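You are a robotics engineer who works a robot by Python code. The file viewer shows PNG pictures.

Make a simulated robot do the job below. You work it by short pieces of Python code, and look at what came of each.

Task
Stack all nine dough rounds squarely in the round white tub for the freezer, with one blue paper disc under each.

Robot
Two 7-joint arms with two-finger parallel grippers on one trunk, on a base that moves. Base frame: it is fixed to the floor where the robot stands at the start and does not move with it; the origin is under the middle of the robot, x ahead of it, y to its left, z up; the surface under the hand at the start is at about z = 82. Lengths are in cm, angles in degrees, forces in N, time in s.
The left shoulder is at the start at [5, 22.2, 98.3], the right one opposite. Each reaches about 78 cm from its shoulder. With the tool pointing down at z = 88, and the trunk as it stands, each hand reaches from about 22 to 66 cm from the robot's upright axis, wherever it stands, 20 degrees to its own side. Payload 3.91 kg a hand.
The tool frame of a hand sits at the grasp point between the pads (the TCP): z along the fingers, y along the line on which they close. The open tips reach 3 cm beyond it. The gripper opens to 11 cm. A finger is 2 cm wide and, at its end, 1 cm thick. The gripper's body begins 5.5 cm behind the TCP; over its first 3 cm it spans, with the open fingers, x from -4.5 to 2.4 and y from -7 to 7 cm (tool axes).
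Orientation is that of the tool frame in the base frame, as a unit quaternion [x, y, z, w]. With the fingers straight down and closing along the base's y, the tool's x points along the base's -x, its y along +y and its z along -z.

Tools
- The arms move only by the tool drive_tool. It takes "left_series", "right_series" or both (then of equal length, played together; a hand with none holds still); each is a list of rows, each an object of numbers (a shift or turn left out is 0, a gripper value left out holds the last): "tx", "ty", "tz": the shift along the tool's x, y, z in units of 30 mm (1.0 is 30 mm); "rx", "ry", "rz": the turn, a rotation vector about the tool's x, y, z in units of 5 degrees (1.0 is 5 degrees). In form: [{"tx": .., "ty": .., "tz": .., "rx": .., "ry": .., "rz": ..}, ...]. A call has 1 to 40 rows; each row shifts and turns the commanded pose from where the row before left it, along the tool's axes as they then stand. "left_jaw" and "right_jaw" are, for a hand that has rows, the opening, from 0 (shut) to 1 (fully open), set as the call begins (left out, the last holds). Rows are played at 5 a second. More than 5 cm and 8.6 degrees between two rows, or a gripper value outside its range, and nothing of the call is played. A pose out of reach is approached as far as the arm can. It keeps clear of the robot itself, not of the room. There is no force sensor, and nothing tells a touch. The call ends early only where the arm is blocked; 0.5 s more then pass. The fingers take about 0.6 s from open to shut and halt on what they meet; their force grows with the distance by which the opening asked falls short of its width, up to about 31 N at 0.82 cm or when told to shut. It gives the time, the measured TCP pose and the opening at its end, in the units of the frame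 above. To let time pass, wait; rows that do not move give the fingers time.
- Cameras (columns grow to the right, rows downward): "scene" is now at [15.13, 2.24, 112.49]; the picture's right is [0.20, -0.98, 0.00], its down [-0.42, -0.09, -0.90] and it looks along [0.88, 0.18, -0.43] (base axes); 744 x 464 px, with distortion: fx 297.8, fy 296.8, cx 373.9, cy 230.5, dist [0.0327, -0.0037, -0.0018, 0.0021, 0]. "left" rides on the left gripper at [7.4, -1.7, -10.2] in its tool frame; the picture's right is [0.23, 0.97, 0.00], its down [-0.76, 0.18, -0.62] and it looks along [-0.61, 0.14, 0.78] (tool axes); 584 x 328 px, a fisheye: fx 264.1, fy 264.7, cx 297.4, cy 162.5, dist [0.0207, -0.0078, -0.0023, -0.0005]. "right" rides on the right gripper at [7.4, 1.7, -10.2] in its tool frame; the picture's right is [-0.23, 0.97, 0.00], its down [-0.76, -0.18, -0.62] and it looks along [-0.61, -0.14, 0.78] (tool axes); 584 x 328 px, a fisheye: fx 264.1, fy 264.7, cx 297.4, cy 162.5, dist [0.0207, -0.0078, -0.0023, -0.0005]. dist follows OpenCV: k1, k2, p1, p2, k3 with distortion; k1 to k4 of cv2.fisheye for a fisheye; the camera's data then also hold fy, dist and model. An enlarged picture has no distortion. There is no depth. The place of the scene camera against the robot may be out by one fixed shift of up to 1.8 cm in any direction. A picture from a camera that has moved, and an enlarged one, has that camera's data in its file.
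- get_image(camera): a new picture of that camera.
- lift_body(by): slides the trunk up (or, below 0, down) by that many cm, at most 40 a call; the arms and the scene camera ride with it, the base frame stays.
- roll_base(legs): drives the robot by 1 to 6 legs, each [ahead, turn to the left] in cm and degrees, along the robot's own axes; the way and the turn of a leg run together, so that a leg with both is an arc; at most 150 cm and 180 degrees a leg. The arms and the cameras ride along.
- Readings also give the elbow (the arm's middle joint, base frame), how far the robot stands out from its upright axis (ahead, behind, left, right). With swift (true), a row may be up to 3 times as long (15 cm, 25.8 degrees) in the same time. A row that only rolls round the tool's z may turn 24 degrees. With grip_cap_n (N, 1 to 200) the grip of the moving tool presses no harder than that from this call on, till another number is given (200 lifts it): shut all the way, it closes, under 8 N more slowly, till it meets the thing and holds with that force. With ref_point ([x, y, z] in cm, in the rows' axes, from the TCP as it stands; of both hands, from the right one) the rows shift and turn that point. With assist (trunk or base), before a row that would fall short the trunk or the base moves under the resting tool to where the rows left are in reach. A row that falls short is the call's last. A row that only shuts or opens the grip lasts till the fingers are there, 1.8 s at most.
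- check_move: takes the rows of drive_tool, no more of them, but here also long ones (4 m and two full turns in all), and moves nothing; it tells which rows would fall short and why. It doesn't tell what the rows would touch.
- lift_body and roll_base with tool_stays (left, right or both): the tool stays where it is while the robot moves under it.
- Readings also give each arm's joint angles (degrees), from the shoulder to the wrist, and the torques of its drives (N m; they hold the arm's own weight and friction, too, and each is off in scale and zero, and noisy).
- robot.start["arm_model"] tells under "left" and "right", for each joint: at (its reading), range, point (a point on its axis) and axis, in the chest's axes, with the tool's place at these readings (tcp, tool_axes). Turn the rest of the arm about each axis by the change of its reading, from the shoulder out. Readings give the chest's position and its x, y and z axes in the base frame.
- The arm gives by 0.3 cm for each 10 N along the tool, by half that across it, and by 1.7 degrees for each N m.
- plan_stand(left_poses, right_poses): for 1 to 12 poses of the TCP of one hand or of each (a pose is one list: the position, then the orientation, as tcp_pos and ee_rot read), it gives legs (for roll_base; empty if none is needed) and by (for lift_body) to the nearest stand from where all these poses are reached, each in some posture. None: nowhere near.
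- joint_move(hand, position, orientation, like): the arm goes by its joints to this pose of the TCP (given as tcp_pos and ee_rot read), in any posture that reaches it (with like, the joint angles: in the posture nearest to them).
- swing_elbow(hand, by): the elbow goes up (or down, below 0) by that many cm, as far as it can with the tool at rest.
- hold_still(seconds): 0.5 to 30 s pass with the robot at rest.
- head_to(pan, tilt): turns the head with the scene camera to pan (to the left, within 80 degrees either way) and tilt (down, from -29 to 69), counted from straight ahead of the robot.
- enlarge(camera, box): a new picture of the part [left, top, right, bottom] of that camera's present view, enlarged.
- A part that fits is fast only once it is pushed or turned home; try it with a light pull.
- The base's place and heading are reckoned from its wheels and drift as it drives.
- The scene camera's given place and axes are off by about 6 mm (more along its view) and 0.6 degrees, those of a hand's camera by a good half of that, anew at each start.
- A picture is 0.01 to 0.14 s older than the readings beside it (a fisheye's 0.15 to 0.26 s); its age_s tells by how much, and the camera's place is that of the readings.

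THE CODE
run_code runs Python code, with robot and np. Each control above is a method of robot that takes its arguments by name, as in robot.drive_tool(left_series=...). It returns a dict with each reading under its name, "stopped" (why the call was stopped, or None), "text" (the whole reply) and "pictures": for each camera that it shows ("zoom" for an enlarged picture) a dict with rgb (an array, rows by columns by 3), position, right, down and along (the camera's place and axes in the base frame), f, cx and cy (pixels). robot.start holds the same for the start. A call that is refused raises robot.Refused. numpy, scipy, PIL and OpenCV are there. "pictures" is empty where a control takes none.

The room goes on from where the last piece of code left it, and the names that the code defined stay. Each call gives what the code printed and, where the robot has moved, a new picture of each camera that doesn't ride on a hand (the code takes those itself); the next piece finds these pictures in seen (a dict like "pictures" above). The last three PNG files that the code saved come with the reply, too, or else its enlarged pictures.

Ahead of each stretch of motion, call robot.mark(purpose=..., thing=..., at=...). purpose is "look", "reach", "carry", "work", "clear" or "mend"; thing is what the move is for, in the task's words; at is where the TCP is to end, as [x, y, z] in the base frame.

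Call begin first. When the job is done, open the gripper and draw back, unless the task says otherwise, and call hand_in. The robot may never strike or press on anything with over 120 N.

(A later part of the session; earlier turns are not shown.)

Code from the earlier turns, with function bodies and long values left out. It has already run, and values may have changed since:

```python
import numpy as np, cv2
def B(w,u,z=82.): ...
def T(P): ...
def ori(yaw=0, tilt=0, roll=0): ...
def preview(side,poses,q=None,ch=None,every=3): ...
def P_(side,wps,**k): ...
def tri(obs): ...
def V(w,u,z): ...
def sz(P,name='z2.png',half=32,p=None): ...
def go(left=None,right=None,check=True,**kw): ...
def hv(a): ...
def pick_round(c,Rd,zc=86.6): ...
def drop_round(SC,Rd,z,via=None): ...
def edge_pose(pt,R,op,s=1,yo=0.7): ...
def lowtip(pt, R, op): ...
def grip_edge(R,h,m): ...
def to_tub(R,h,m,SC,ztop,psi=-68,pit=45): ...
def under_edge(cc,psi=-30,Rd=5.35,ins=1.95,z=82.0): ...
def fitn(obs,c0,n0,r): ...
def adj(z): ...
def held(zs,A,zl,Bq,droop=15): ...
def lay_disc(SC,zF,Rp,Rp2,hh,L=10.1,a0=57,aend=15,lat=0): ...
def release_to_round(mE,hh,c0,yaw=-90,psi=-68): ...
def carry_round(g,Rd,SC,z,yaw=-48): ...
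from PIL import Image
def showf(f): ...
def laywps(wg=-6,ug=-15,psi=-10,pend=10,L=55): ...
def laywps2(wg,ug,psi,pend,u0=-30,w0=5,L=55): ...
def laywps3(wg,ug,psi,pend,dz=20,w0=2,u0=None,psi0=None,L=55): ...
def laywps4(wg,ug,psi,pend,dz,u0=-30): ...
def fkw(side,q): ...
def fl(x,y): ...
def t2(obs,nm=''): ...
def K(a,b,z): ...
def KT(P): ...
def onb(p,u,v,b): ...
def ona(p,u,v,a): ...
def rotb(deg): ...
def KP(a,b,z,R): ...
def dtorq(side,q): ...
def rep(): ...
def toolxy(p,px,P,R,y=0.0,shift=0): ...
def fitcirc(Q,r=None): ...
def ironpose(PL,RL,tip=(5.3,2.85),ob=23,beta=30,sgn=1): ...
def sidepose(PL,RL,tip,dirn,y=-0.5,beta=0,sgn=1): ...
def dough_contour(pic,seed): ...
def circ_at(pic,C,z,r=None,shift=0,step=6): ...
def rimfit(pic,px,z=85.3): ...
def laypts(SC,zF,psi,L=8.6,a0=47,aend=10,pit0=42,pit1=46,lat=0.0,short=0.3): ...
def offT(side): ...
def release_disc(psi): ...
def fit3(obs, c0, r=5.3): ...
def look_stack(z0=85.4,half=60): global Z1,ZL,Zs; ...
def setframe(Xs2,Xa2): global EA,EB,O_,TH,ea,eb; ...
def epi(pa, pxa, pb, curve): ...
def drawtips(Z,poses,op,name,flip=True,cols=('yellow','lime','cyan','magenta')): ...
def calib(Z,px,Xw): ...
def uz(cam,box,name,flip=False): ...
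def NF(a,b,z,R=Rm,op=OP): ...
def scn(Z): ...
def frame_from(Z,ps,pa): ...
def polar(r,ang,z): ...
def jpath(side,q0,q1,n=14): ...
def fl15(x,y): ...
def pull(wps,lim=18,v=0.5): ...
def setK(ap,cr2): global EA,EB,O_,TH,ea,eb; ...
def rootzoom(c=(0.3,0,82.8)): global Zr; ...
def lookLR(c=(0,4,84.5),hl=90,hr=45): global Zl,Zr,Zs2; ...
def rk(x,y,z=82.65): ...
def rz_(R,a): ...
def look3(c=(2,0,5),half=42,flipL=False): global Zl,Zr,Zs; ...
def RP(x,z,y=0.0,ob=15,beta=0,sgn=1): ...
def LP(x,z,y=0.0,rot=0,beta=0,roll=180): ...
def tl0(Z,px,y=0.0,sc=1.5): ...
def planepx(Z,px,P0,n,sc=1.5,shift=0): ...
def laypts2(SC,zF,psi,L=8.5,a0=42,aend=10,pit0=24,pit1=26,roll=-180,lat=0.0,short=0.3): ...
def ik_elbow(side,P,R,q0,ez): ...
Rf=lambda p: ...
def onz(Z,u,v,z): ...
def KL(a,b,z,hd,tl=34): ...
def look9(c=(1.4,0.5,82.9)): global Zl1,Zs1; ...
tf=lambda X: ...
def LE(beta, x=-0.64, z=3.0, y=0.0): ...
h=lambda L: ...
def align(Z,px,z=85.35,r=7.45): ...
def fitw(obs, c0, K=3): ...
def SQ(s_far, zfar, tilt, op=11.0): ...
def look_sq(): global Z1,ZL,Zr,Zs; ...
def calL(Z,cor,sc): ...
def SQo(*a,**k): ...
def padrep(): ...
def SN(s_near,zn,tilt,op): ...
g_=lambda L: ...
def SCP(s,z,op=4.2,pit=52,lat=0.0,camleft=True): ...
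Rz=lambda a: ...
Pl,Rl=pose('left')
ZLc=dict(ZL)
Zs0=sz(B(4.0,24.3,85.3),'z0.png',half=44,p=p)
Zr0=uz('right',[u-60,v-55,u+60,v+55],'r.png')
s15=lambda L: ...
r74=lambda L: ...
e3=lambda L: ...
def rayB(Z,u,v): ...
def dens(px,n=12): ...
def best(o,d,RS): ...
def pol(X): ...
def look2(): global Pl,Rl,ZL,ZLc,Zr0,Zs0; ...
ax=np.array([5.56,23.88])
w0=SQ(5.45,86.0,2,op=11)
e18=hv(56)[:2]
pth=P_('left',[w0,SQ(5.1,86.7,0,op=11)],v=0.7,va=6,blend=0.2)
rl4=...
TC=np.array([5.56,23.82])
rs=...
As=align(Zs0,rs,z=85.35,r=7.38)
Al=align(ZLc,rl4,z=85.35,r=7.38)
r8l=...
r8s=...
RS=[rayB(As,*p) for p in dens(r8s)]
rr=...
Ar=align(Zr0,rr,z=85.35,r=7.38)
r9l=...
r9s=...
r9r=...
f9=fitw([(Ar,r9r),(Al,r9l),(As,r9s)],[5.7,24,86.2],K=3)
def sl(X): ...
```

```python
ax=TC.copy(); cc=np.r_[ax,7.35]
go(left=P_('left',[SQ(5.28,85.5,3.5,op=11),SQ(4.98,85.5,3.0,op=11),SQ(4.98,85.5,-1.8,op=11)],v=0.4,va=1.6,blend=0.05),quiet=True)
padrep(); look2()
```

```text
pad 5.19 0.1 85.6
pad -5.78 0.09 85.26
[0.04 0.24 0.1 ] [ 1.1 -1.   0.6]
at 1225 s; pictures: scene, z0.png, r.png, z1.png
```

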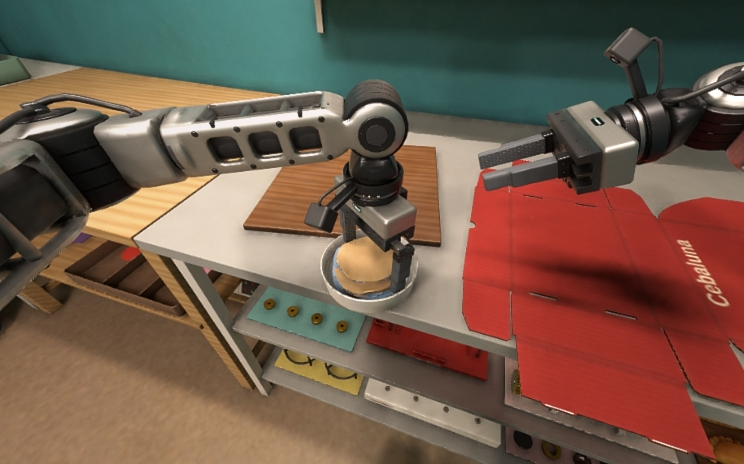

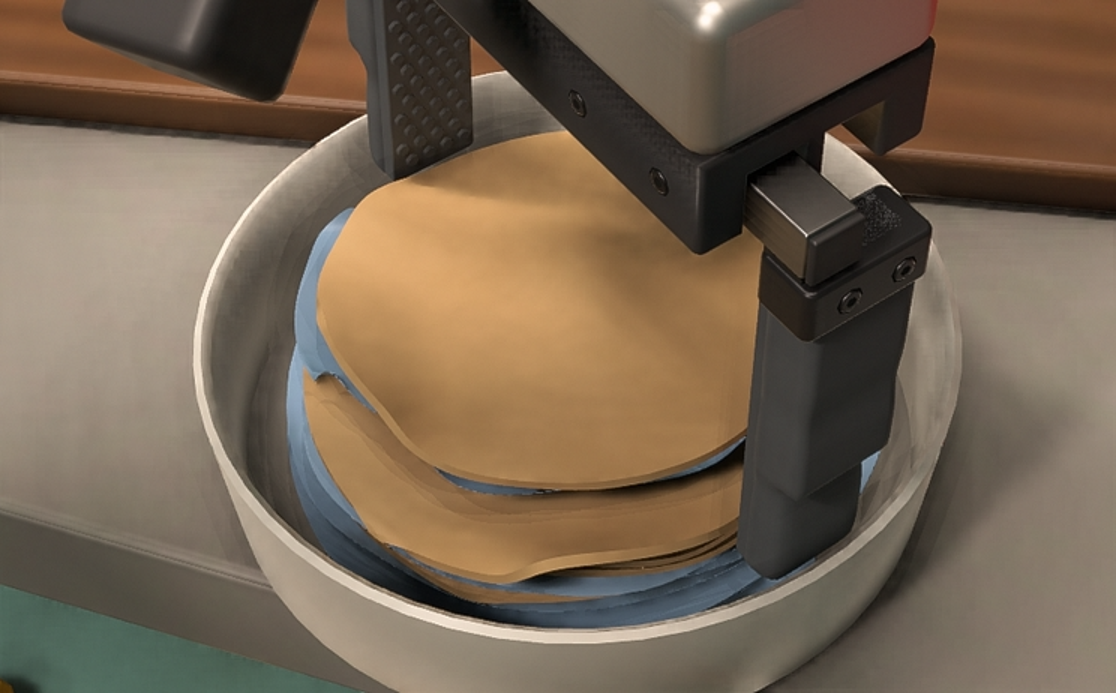

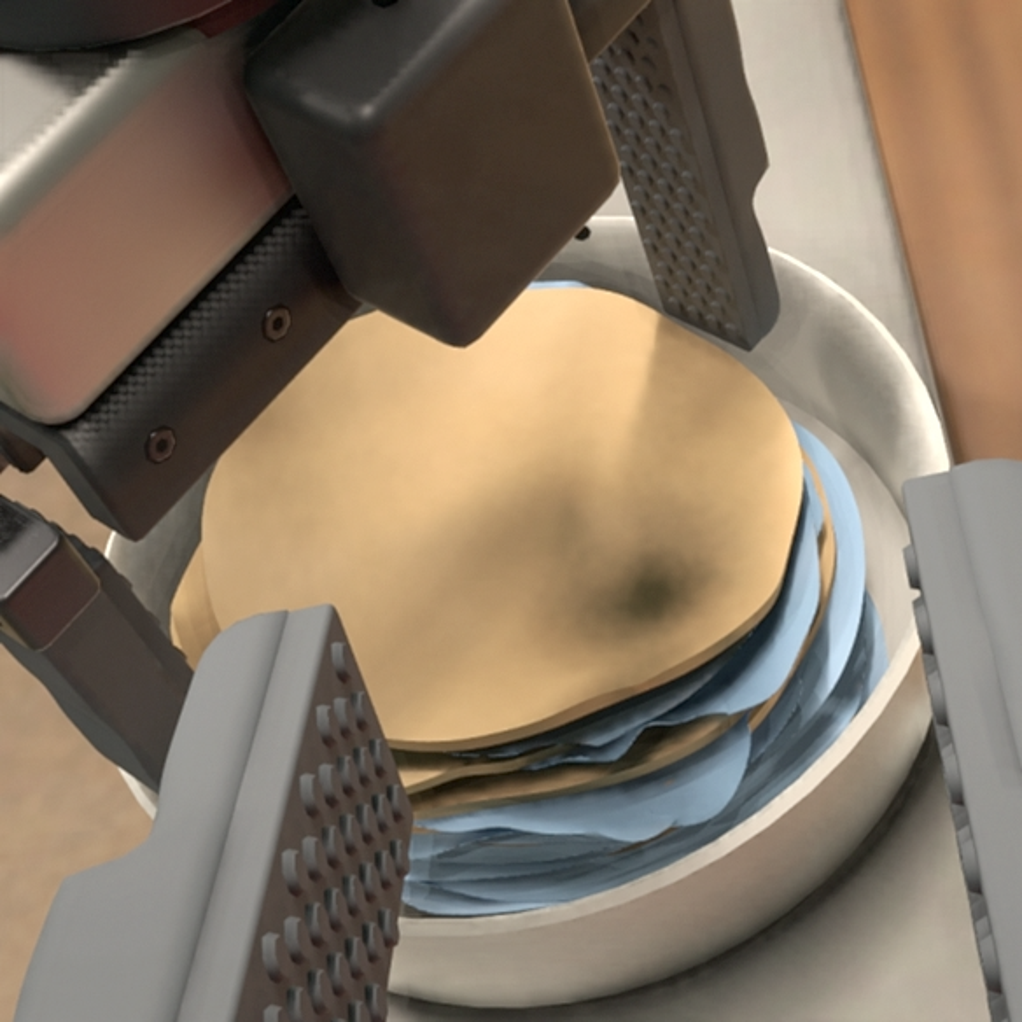

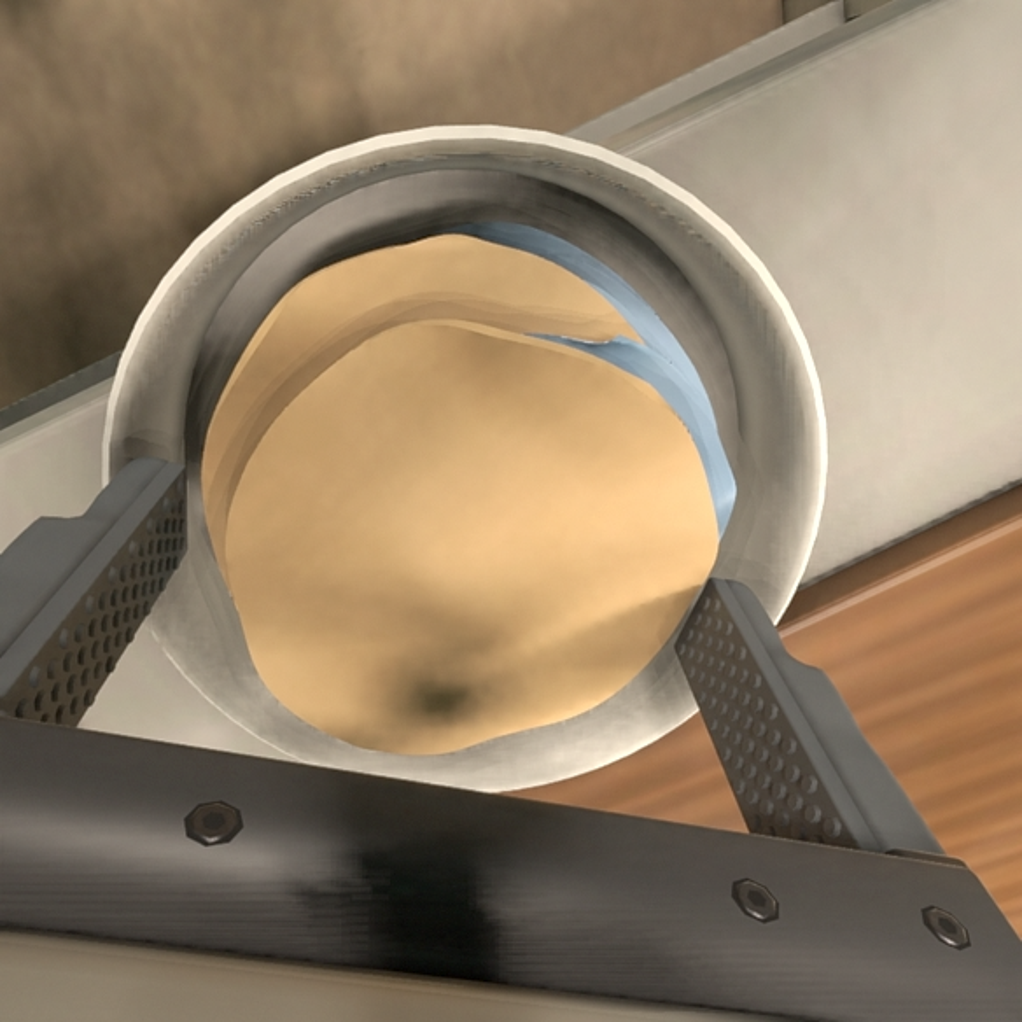

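```python
nl=np.array([-e18[1],e18[0]])
def SQl(s,z,t,op,lat): P,R=SQ(s,z,t,op=op); return (P+V(*(lat*nl),0),R)
go(left=P_('left',[SQl(5.28,85.45,-2.1,11,-0.1)],v=0.2),quiet=True)
go(left=[SQl(5.12,85.45,-2.1,10.6,-0.2),SQl(5.16,85.45,-2.1,10.6,-0.25)],lj=10.6,quiet=True)
padrep(); look2()
```

```text
pad 5.36 -0.26 85.53
pad -5.24 -0.24 85.15
[0.1  0.17 0.09] [ 0.1 -1.7  0.9]
at 1226 s; pictures: scene, z0.png, r.png, z1.png
```

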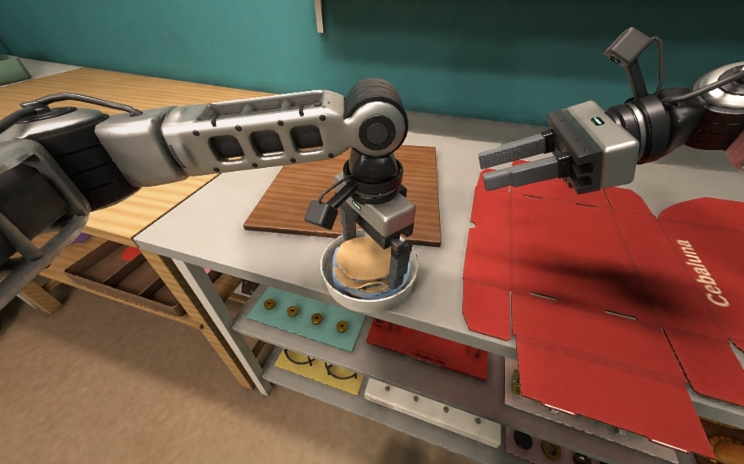

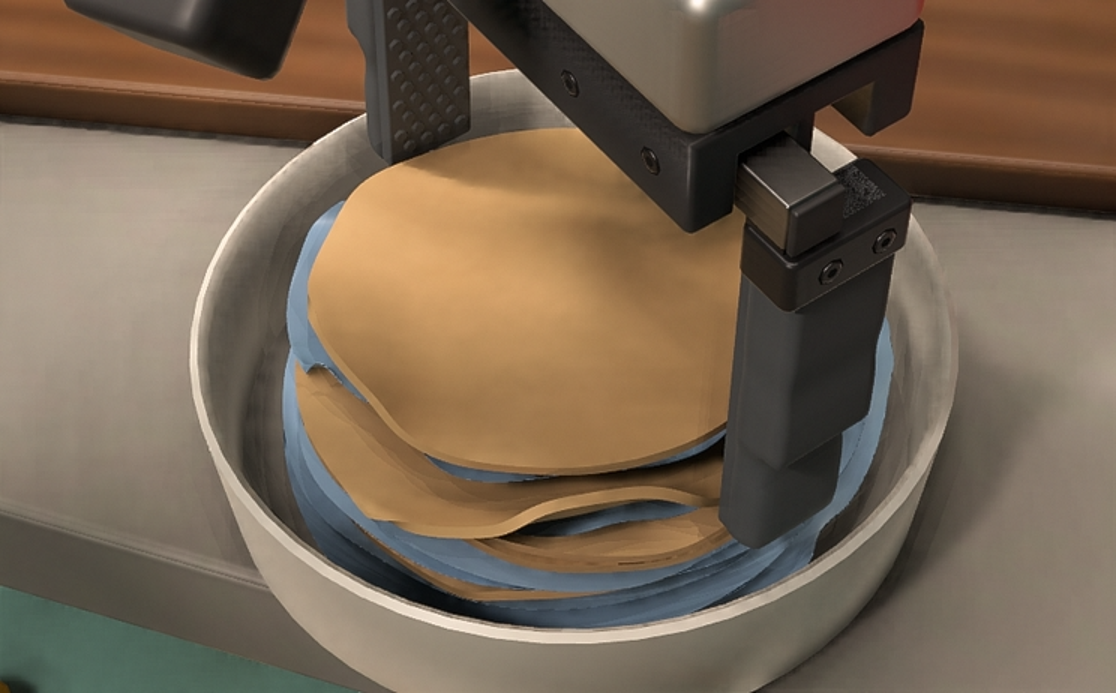

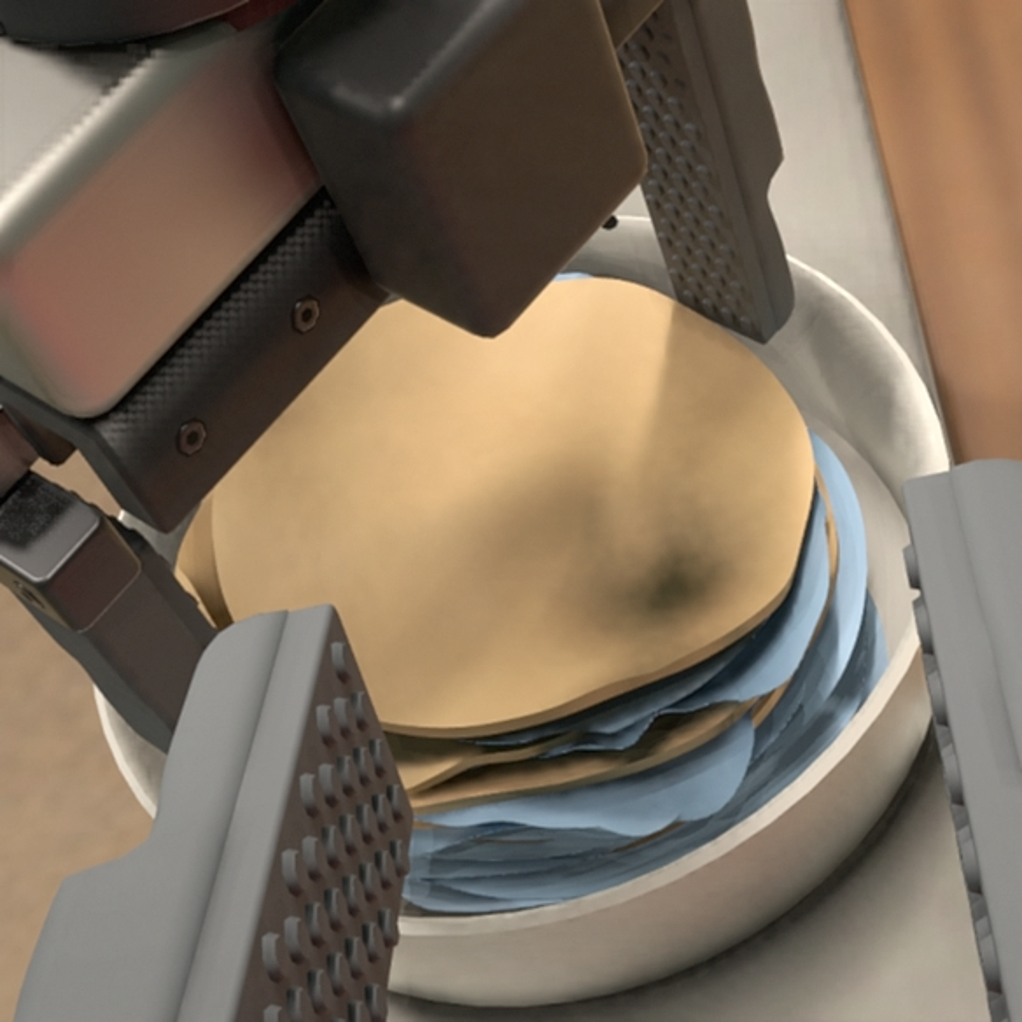

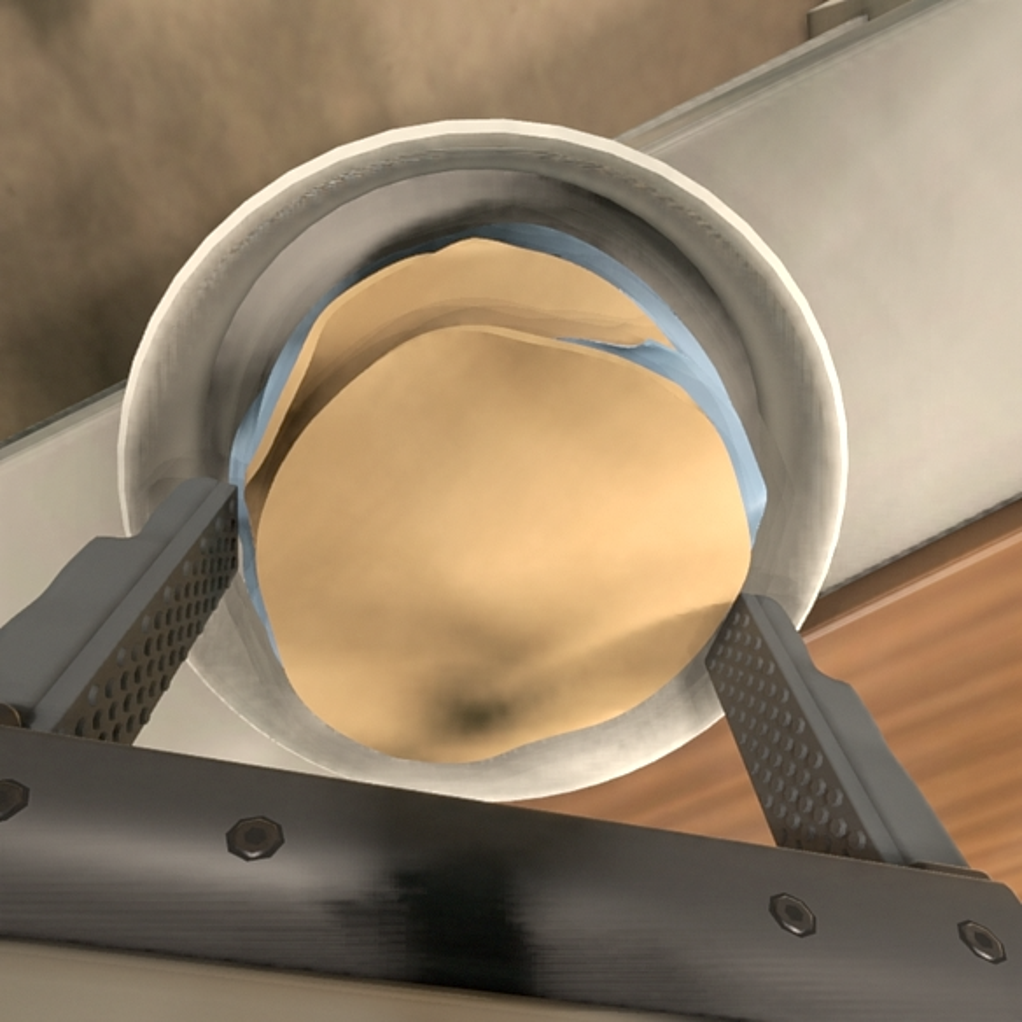

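```python
rl5=r74([(118,460),(130,370),(175,275),(255,195),(360,140),(490,119),(590,133),(700,186),(785,270),(835,365),(848,460),(835,550),(805,620),(715,720),(620,778),(500,801),(340,775),(260,735),(190,668)])
print(fitcirc(np.array([onz(ZLc,u,v,85.35)[:2] for u,v in rl5]))[0])
rs=s15([(190,355),(206,270),(253,197),(323,138),(500,71),(935,255),(958,355),(941,445),(882,532),(793,595),(694,629),(565,642),(455,629),(354,591),(264,527),(209,444)])
As=align(Zs0,rs,z=85.35,r=7.38); Al=align(ZLc,rl5,z=85.35,r=7.38)
r8l=r74([(246,485),(258,450),(280,400),(300,358),(318,318),(350,286),(400,259),(440,248),(475,238),(530,248),(590,274),(640,308),(675,348)])
r8s=s15([(295,365),(299,405),(318,450),(345,492),(368,517),(410,524),(450,529),(490,527),(520,515),(560,498),(610,487),(660,486),(700,497),(720,500)])
RS=[rayB(As,*p) for p in dens(r8s)]
for p_ in r8l:
    dist,X=best(*rayB(Al,*p_),RS); print(np.round(p_),round(dist,2),pol(X))
Zz=sz(B(1.5,22.0,85.3),'z0.png',half=22); im=Image.open('z0.png'); im.resize((im.width*3//2,im.height*3//2),Image.BICUBIC).save('z0.png')
```

```text
[ 5.58 23.79  7.34]
[ 1.09 -0.32 -0.28] 0.05
[-0.05  0.04  0.07] 0.03
[141. 277.] 0.01 (225, np.float64(5.01), np.float64(85.58))
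[147. 257.] 0.02 (212, np.float64(4.96), np.float64(86.35))
[160. 229.] 0.02 (200, np.float64(5.12), np.float64(86.54))
[171. 205.] 0.02 (193, np.float64(5.35), np.float64(86.44))
[182. 182.] 0.01 (187, np.float64(5.63), np.float64(86.28))
[200. 163.] 0.02 (181, np.float64(5.78), np.float64(86.03))
[229. 148.] 0.01 (172, np.float64(5.86), np.float64(85.79))
[251. 142.] 0.02 (166, np.float64(5.86), np.float64(85.49))
[271. 136.] 0.01 (161, np.float64(5.92), np.float64(85.28))
[303. 142.] 0.01 (152, np.float64(5.85), np.float64(85.47))
[337. 157.] 0.0 (142, np.float64(5.73), np.float64(85.74))
[366. 176.] 0.01 (131, np.float64(5.57), np.float64(85.36))
[386. 199.] 0.01 (122, np.float64(5.43), np.float64(85.47))
at 1226 s; pictures: z0.png
```

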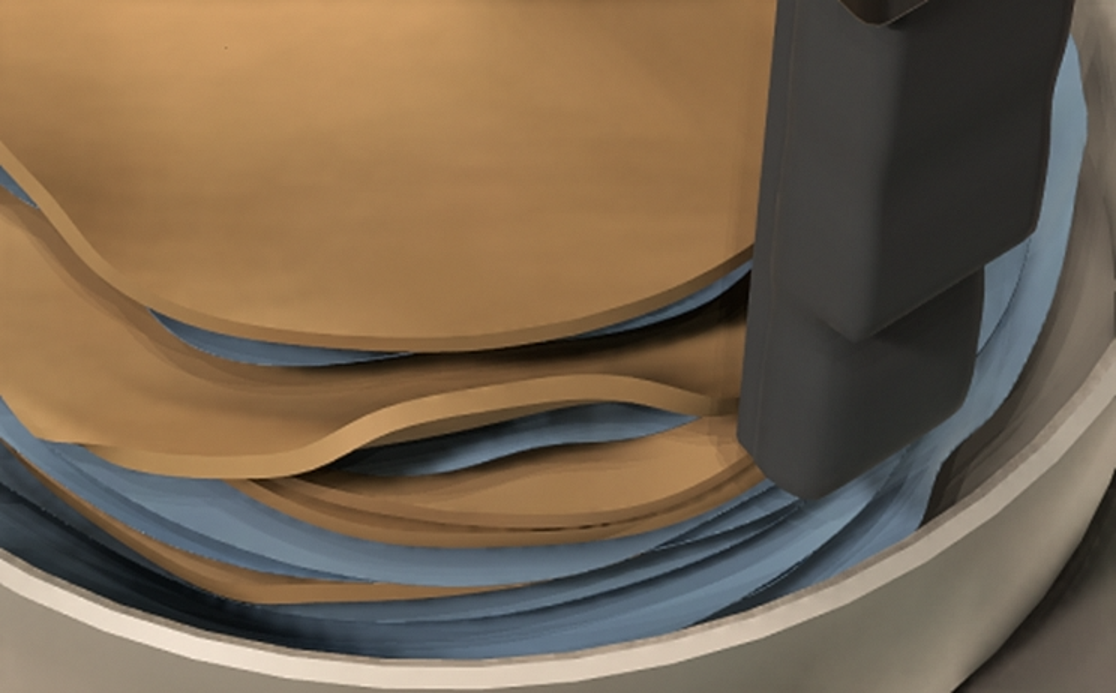

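```python
go(left=P_('left',[SQl(5.72,85.6,-2.1,11,-0.6)],v=0.25),lj=11,quiet=True)
padrep(); look2()
```

```text
pad 5.76 -0.69 85.53
pad -5.25 -0.7 85.15
[ 0.1  -0.02 -0.06] [-0.  -0.8  0.4]
at 1228 s; pictures: scene, z0.png, r.png, z1.png
```

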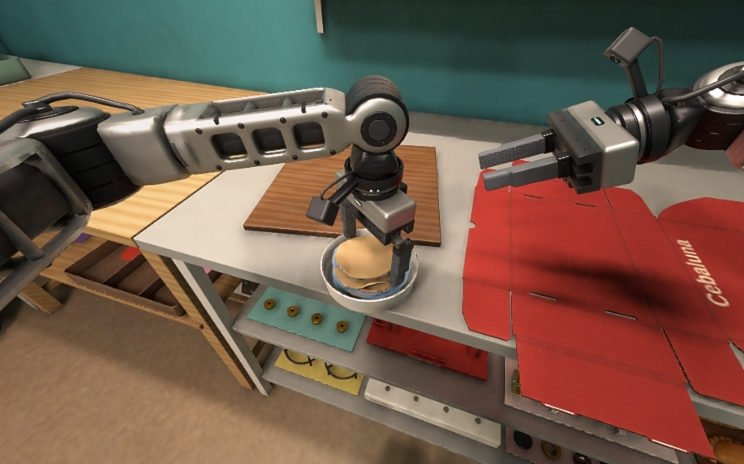

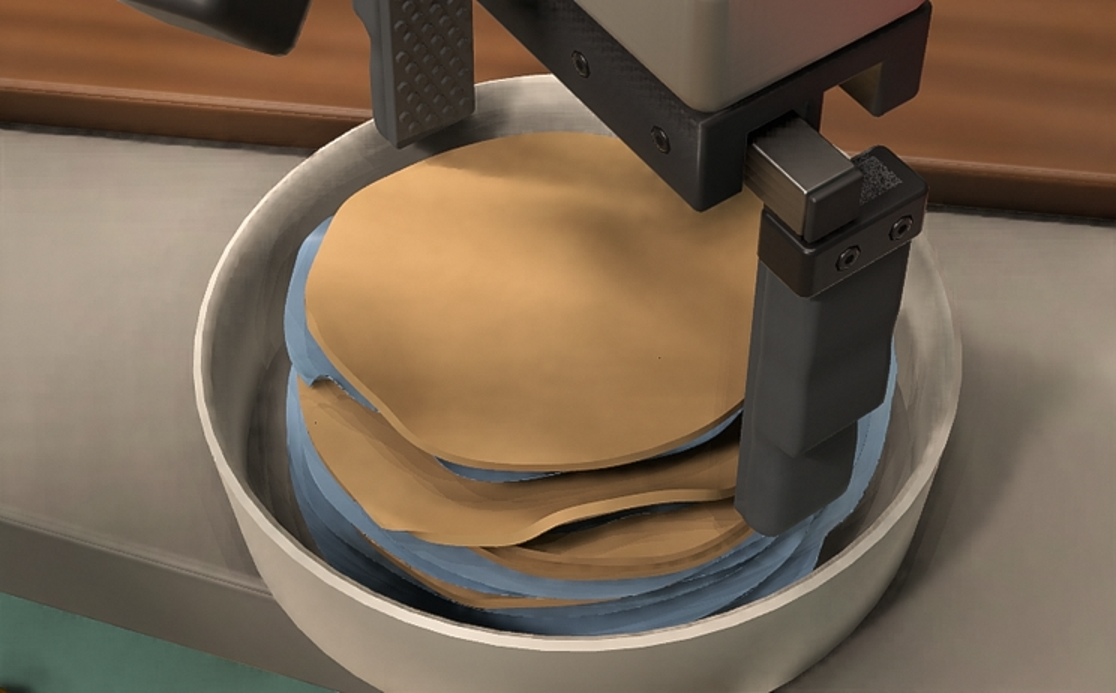

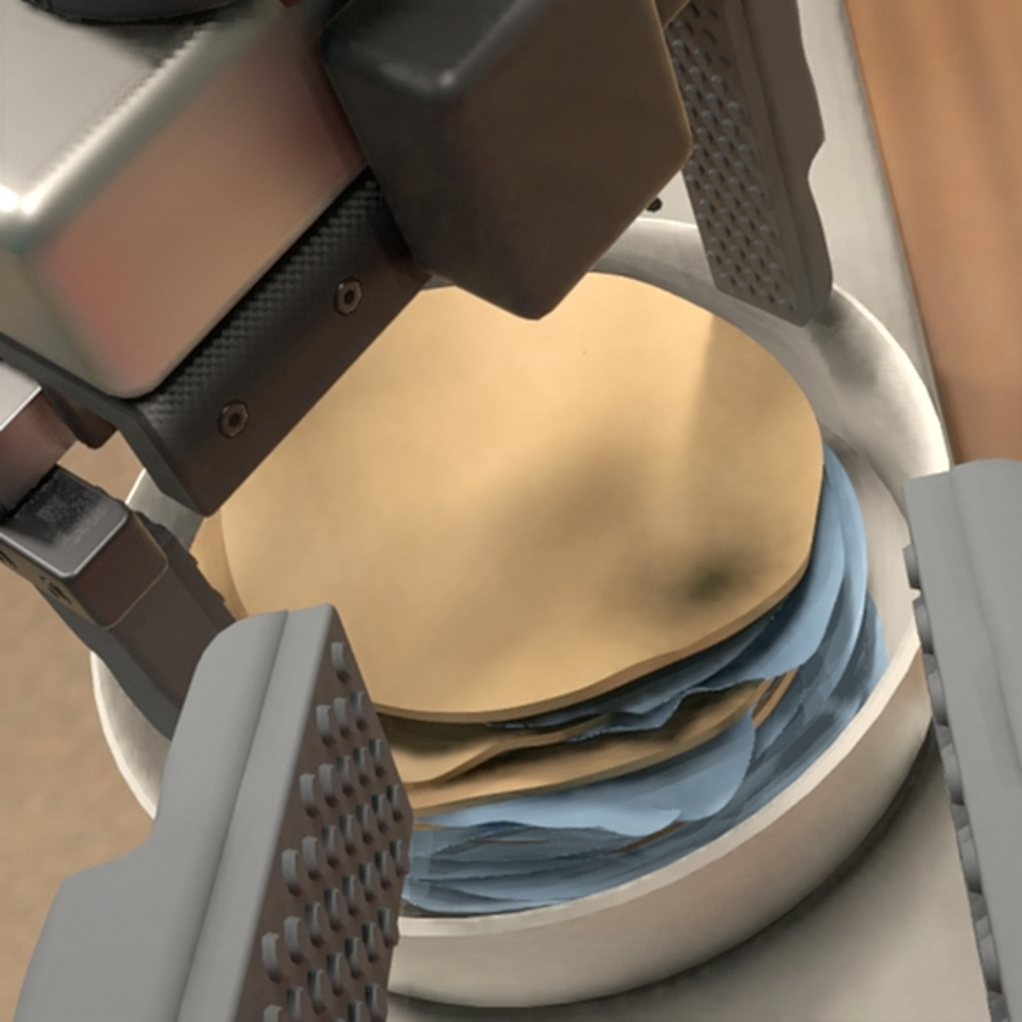

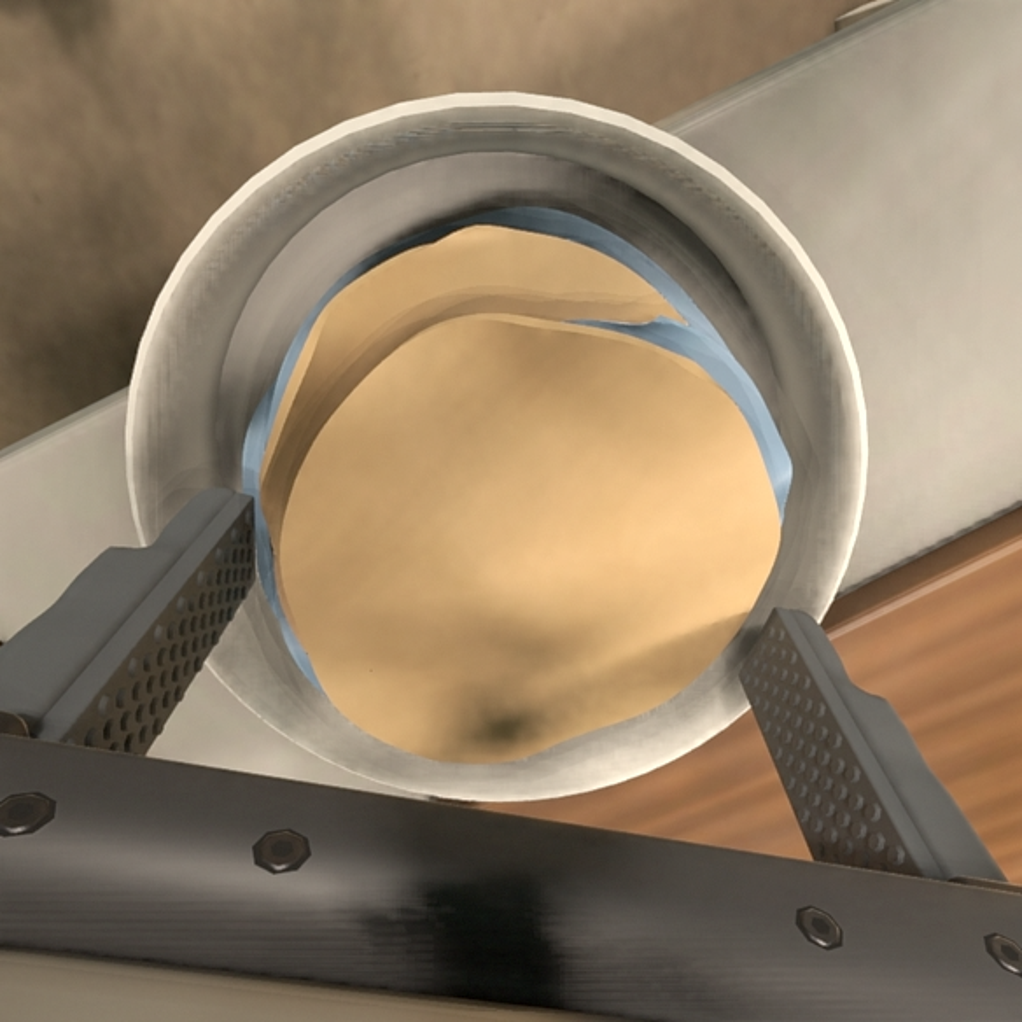

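```python
rl6=r74([(125,440),(138,340),(185,245),(265,168),(370,113),(500,92),(600,106),(710,158),(800,243),(853,340),(868,440),(855,540),(820,625),(740,715),(640,773),(510,801),(340,765),(270,723),(210,665)])
print(fitcirc(np.array([onz(ZLc,u,v,85.35)[:2] for u,v in rl6]))[0])
rs=s15([(193,360),(209,275),(256,202),(326,143),(500,76),(938,260),(961,360),(944,450),(885,537),(796,601),(697,636),(568,650),(458,636),(357,597),(267,533),(212,450)])
As=align(Zs0,rs,z=85.35,r=7.38); Al=align(ZLc,rl6,z=85.35,r=7.38); Ar=align(Zr0,r74([(90,670),(98,720),(150,805),(800,260),(870,305),(920,370),(949,450),(918,665),(850,753),(750,838),(640,898),(520,931),(420,934),(140,470)]),z=85.35,r=7.38)
r8l=r74([(266,530),(260,480),(268,440),(285,385),(305,335),(325,305),(360,273),(400,252),(440,241),(480,224),(540,231),(600,253),(650,285),(688,322)])
r8s=s15([(298,378),(302,415),(322,458),(350,497),(385,528),(430,533),(470,537),(510,534),(540,520),(570,506),(620,495),(680,488),(735,484)])
r8r=r74([(405,778),(440,775),(480,752),(500,742),(560,730),(610,715)])
RS=[rayB(As,*p) for p in dens(r8s)]
for p_ in r8l:
    dist,X=best(*rayB(Al,*p_),RS); print(round(dist,2),[float(x) for x in pol(X)])
f8=fitw([(Ar,r8r),(Al,r8l),(As,r8s)],[4.9,24,85.6],K=3); print('r8',f8[0][:4],f8[0][:2]-TC,f8[2])
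r9l=r74([(280,555),(288,495),(310,440),(355,378),(420,328),(480,313),(560,322),(640,338),(700,370),(752,425),(781,510),(772,580),(742,635),(700,675),(640,715),(560,745),(480,763),(420,758),(360,728),(315,675)])
r9s=s15([(305,300),(312,255),(332,215),(360,187),(420,162),(490,140),(560,131),(620,137),(740,402),(700,432),(640,455),(560,465),(480,460),(420,444),(380,405),(330,355)])
r9r=r74([(222,520),(226,570),(245,615),(440,287),(600,273),(660,288),(720,318),(780,365),(815,415),(824,465),(816,540),(795,585),(750,622),(680,653),(610,680),(530,705),(450,714),(380,705)])
f9=fitw([(Ar,r9r),(Al,r9l),(As,r9s)],[5.9,24.2,86.2],K=3); print('r9',f9[0][:4],f9[0][:2]-TC,f9[2])
print([[float(x) for x in pol(X)] for X in f9[1]])
```

```text
[ 5.59 23.94  7.31]
[ 1.11 -0.32 -0.37] 0.05
[-0.09 -0.1   0.12] 0.03
[ 0.35 -0.01 -0.15] 0.04
0.45 [239.0, 4.79, 85.6]
0.01 [225.0, 4.89, 85.94]
0.02 [214.0, 4.93, 86.29]
0.03 [202.0, 5.14, 86.51]
0.01 [194.0, 5.41, 86.39]
0.02 [189.0, 5.55, 86.13]
0.01 [182.0, 5.66, 85.88]
0.02 [175.0, 5.69, 85.67]
0.01 [169.0, 5.66, 85.35]
0.0 [162.0, 5.8, 85.19]
0.01 [152.0, 5.74, 85.23]
0.01 [142.0, 5.65, 85.3]
0.01 [132.0, 5.55, 85.22]
0.01 [123.0, 5.46, 85.4]
r8 [ 4.82 23.9  85.63  4.78] [-0.74  0.08] 0.08
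r9 [ 5.94 24.27 86.29  4.91] [0.38 0.45] 0.07
[[5.0, 5.36, 85.5], [32.0, 5.46, 85.4], [59.0, 5.47, 85.8], [86.0, 5.29, 86.2], [114.0, 5.11, 86.5], [143.0, 4.96, 86.6], [174.0, 4.59, 86.6], [208.0, 4.36, 86.5], [241.0, 4.25, 86.6], [274.0, 4.43, 86.9], [307.0, 4.76, 86.8], [336.0, 5.06, 86.1]]
at 1228 s; pictures: none, as the robot has not moved
```

```python
go(left=[SQl(5.42,85.6,-2.1,10.65,-0.6)],lj=10.65,quiet=True)
go(left=[SQl(5.08,85.6,-2.1,10.3,-0.6)],lj=10.3,quiet=True)
padrep(); look2()
```

```text
pad 5.31 -0.63 85.66
pad -4.99 -0.64 85.3
[0.15 0.18 0.07] [ 0.4 -1.   0.7]
at 1229 s; pictures: scene, z0.png, r.png, z1.png
```

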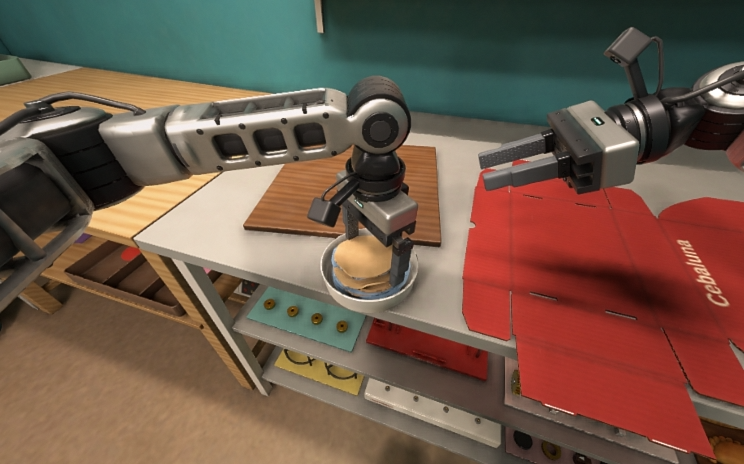

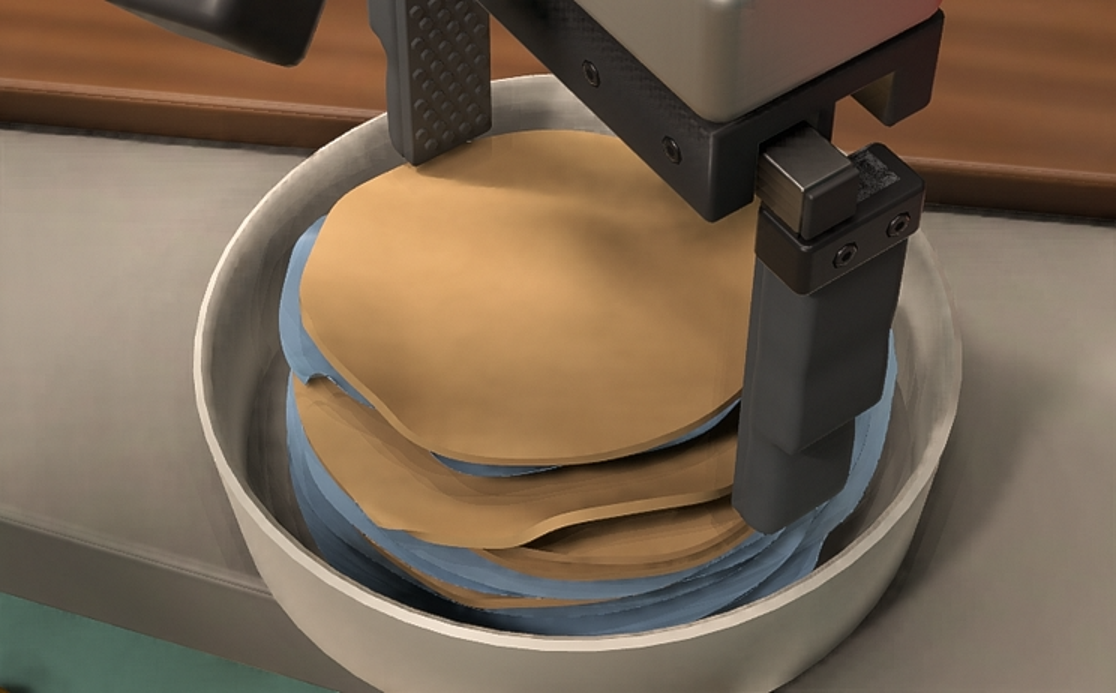

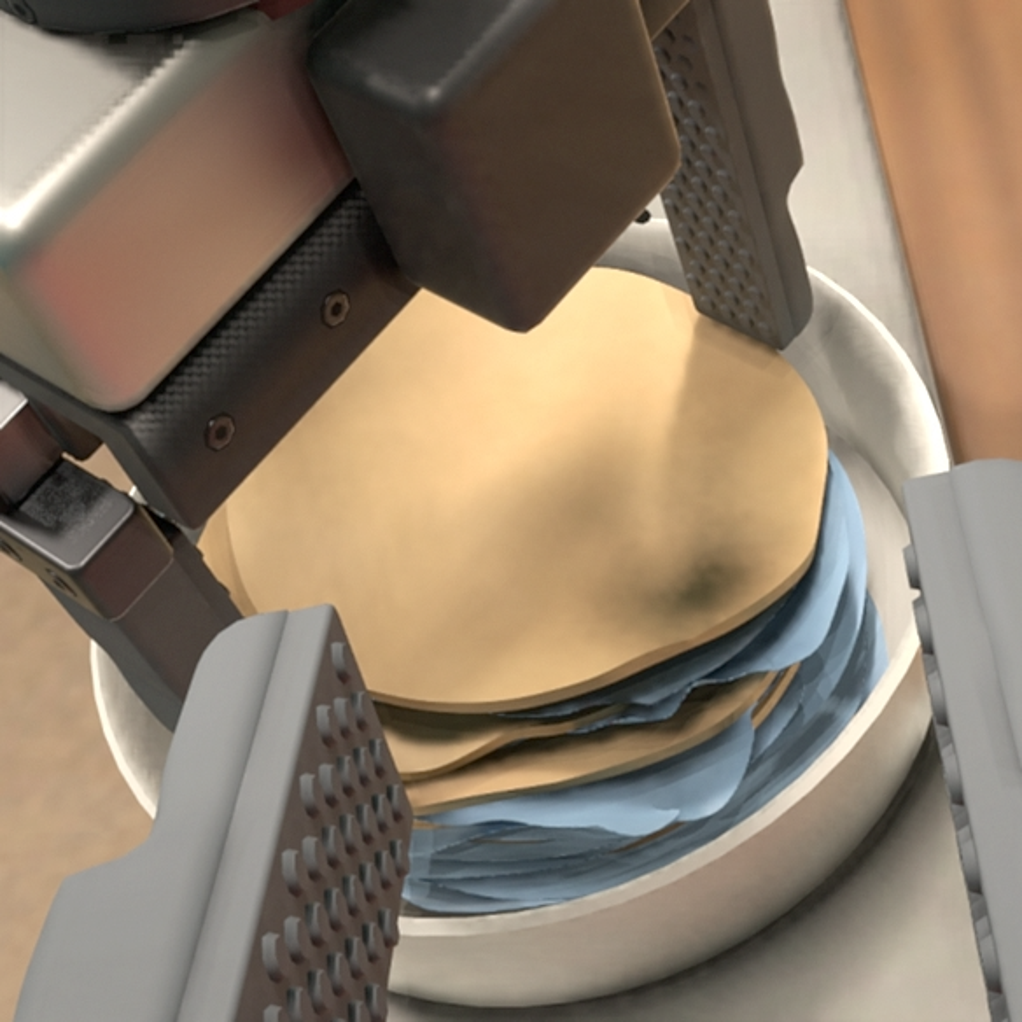

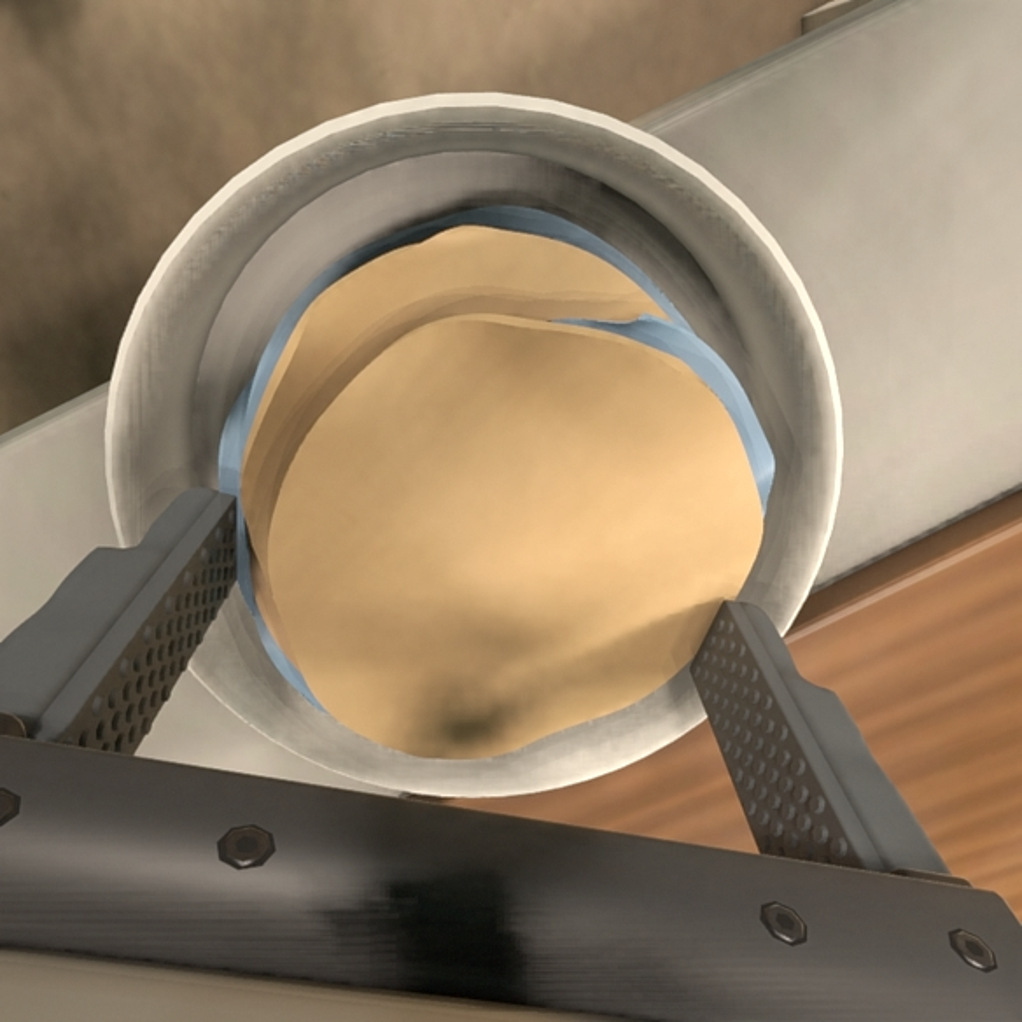

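```python
go(left=P_('left',[SQl(5.76,85.75,-2.3,11,-0.3)],v=0.35),lj=11,quiet=True)
padrep()
go(left=P_('left',[SQl(5.76,84.9,1.8,11,-0.3)],v=0.3,va=1.5),quiet=True)
padrep(); look2()
```

```text
pad 5.95 -0.44 85.73
pad -5.05 -0.43 85.32
[ 0.21  0.09 -0.01] [-0.4 -1.5  0.5]
pad 5.92 -0.37 85.39
pad -5.08 -0.4 85.55
[0.11 0.06 0.4 ] [-0.2 -0.7  9.5]
at 1231 s; pictures: scene, z0.png, r.png, z1.png
```

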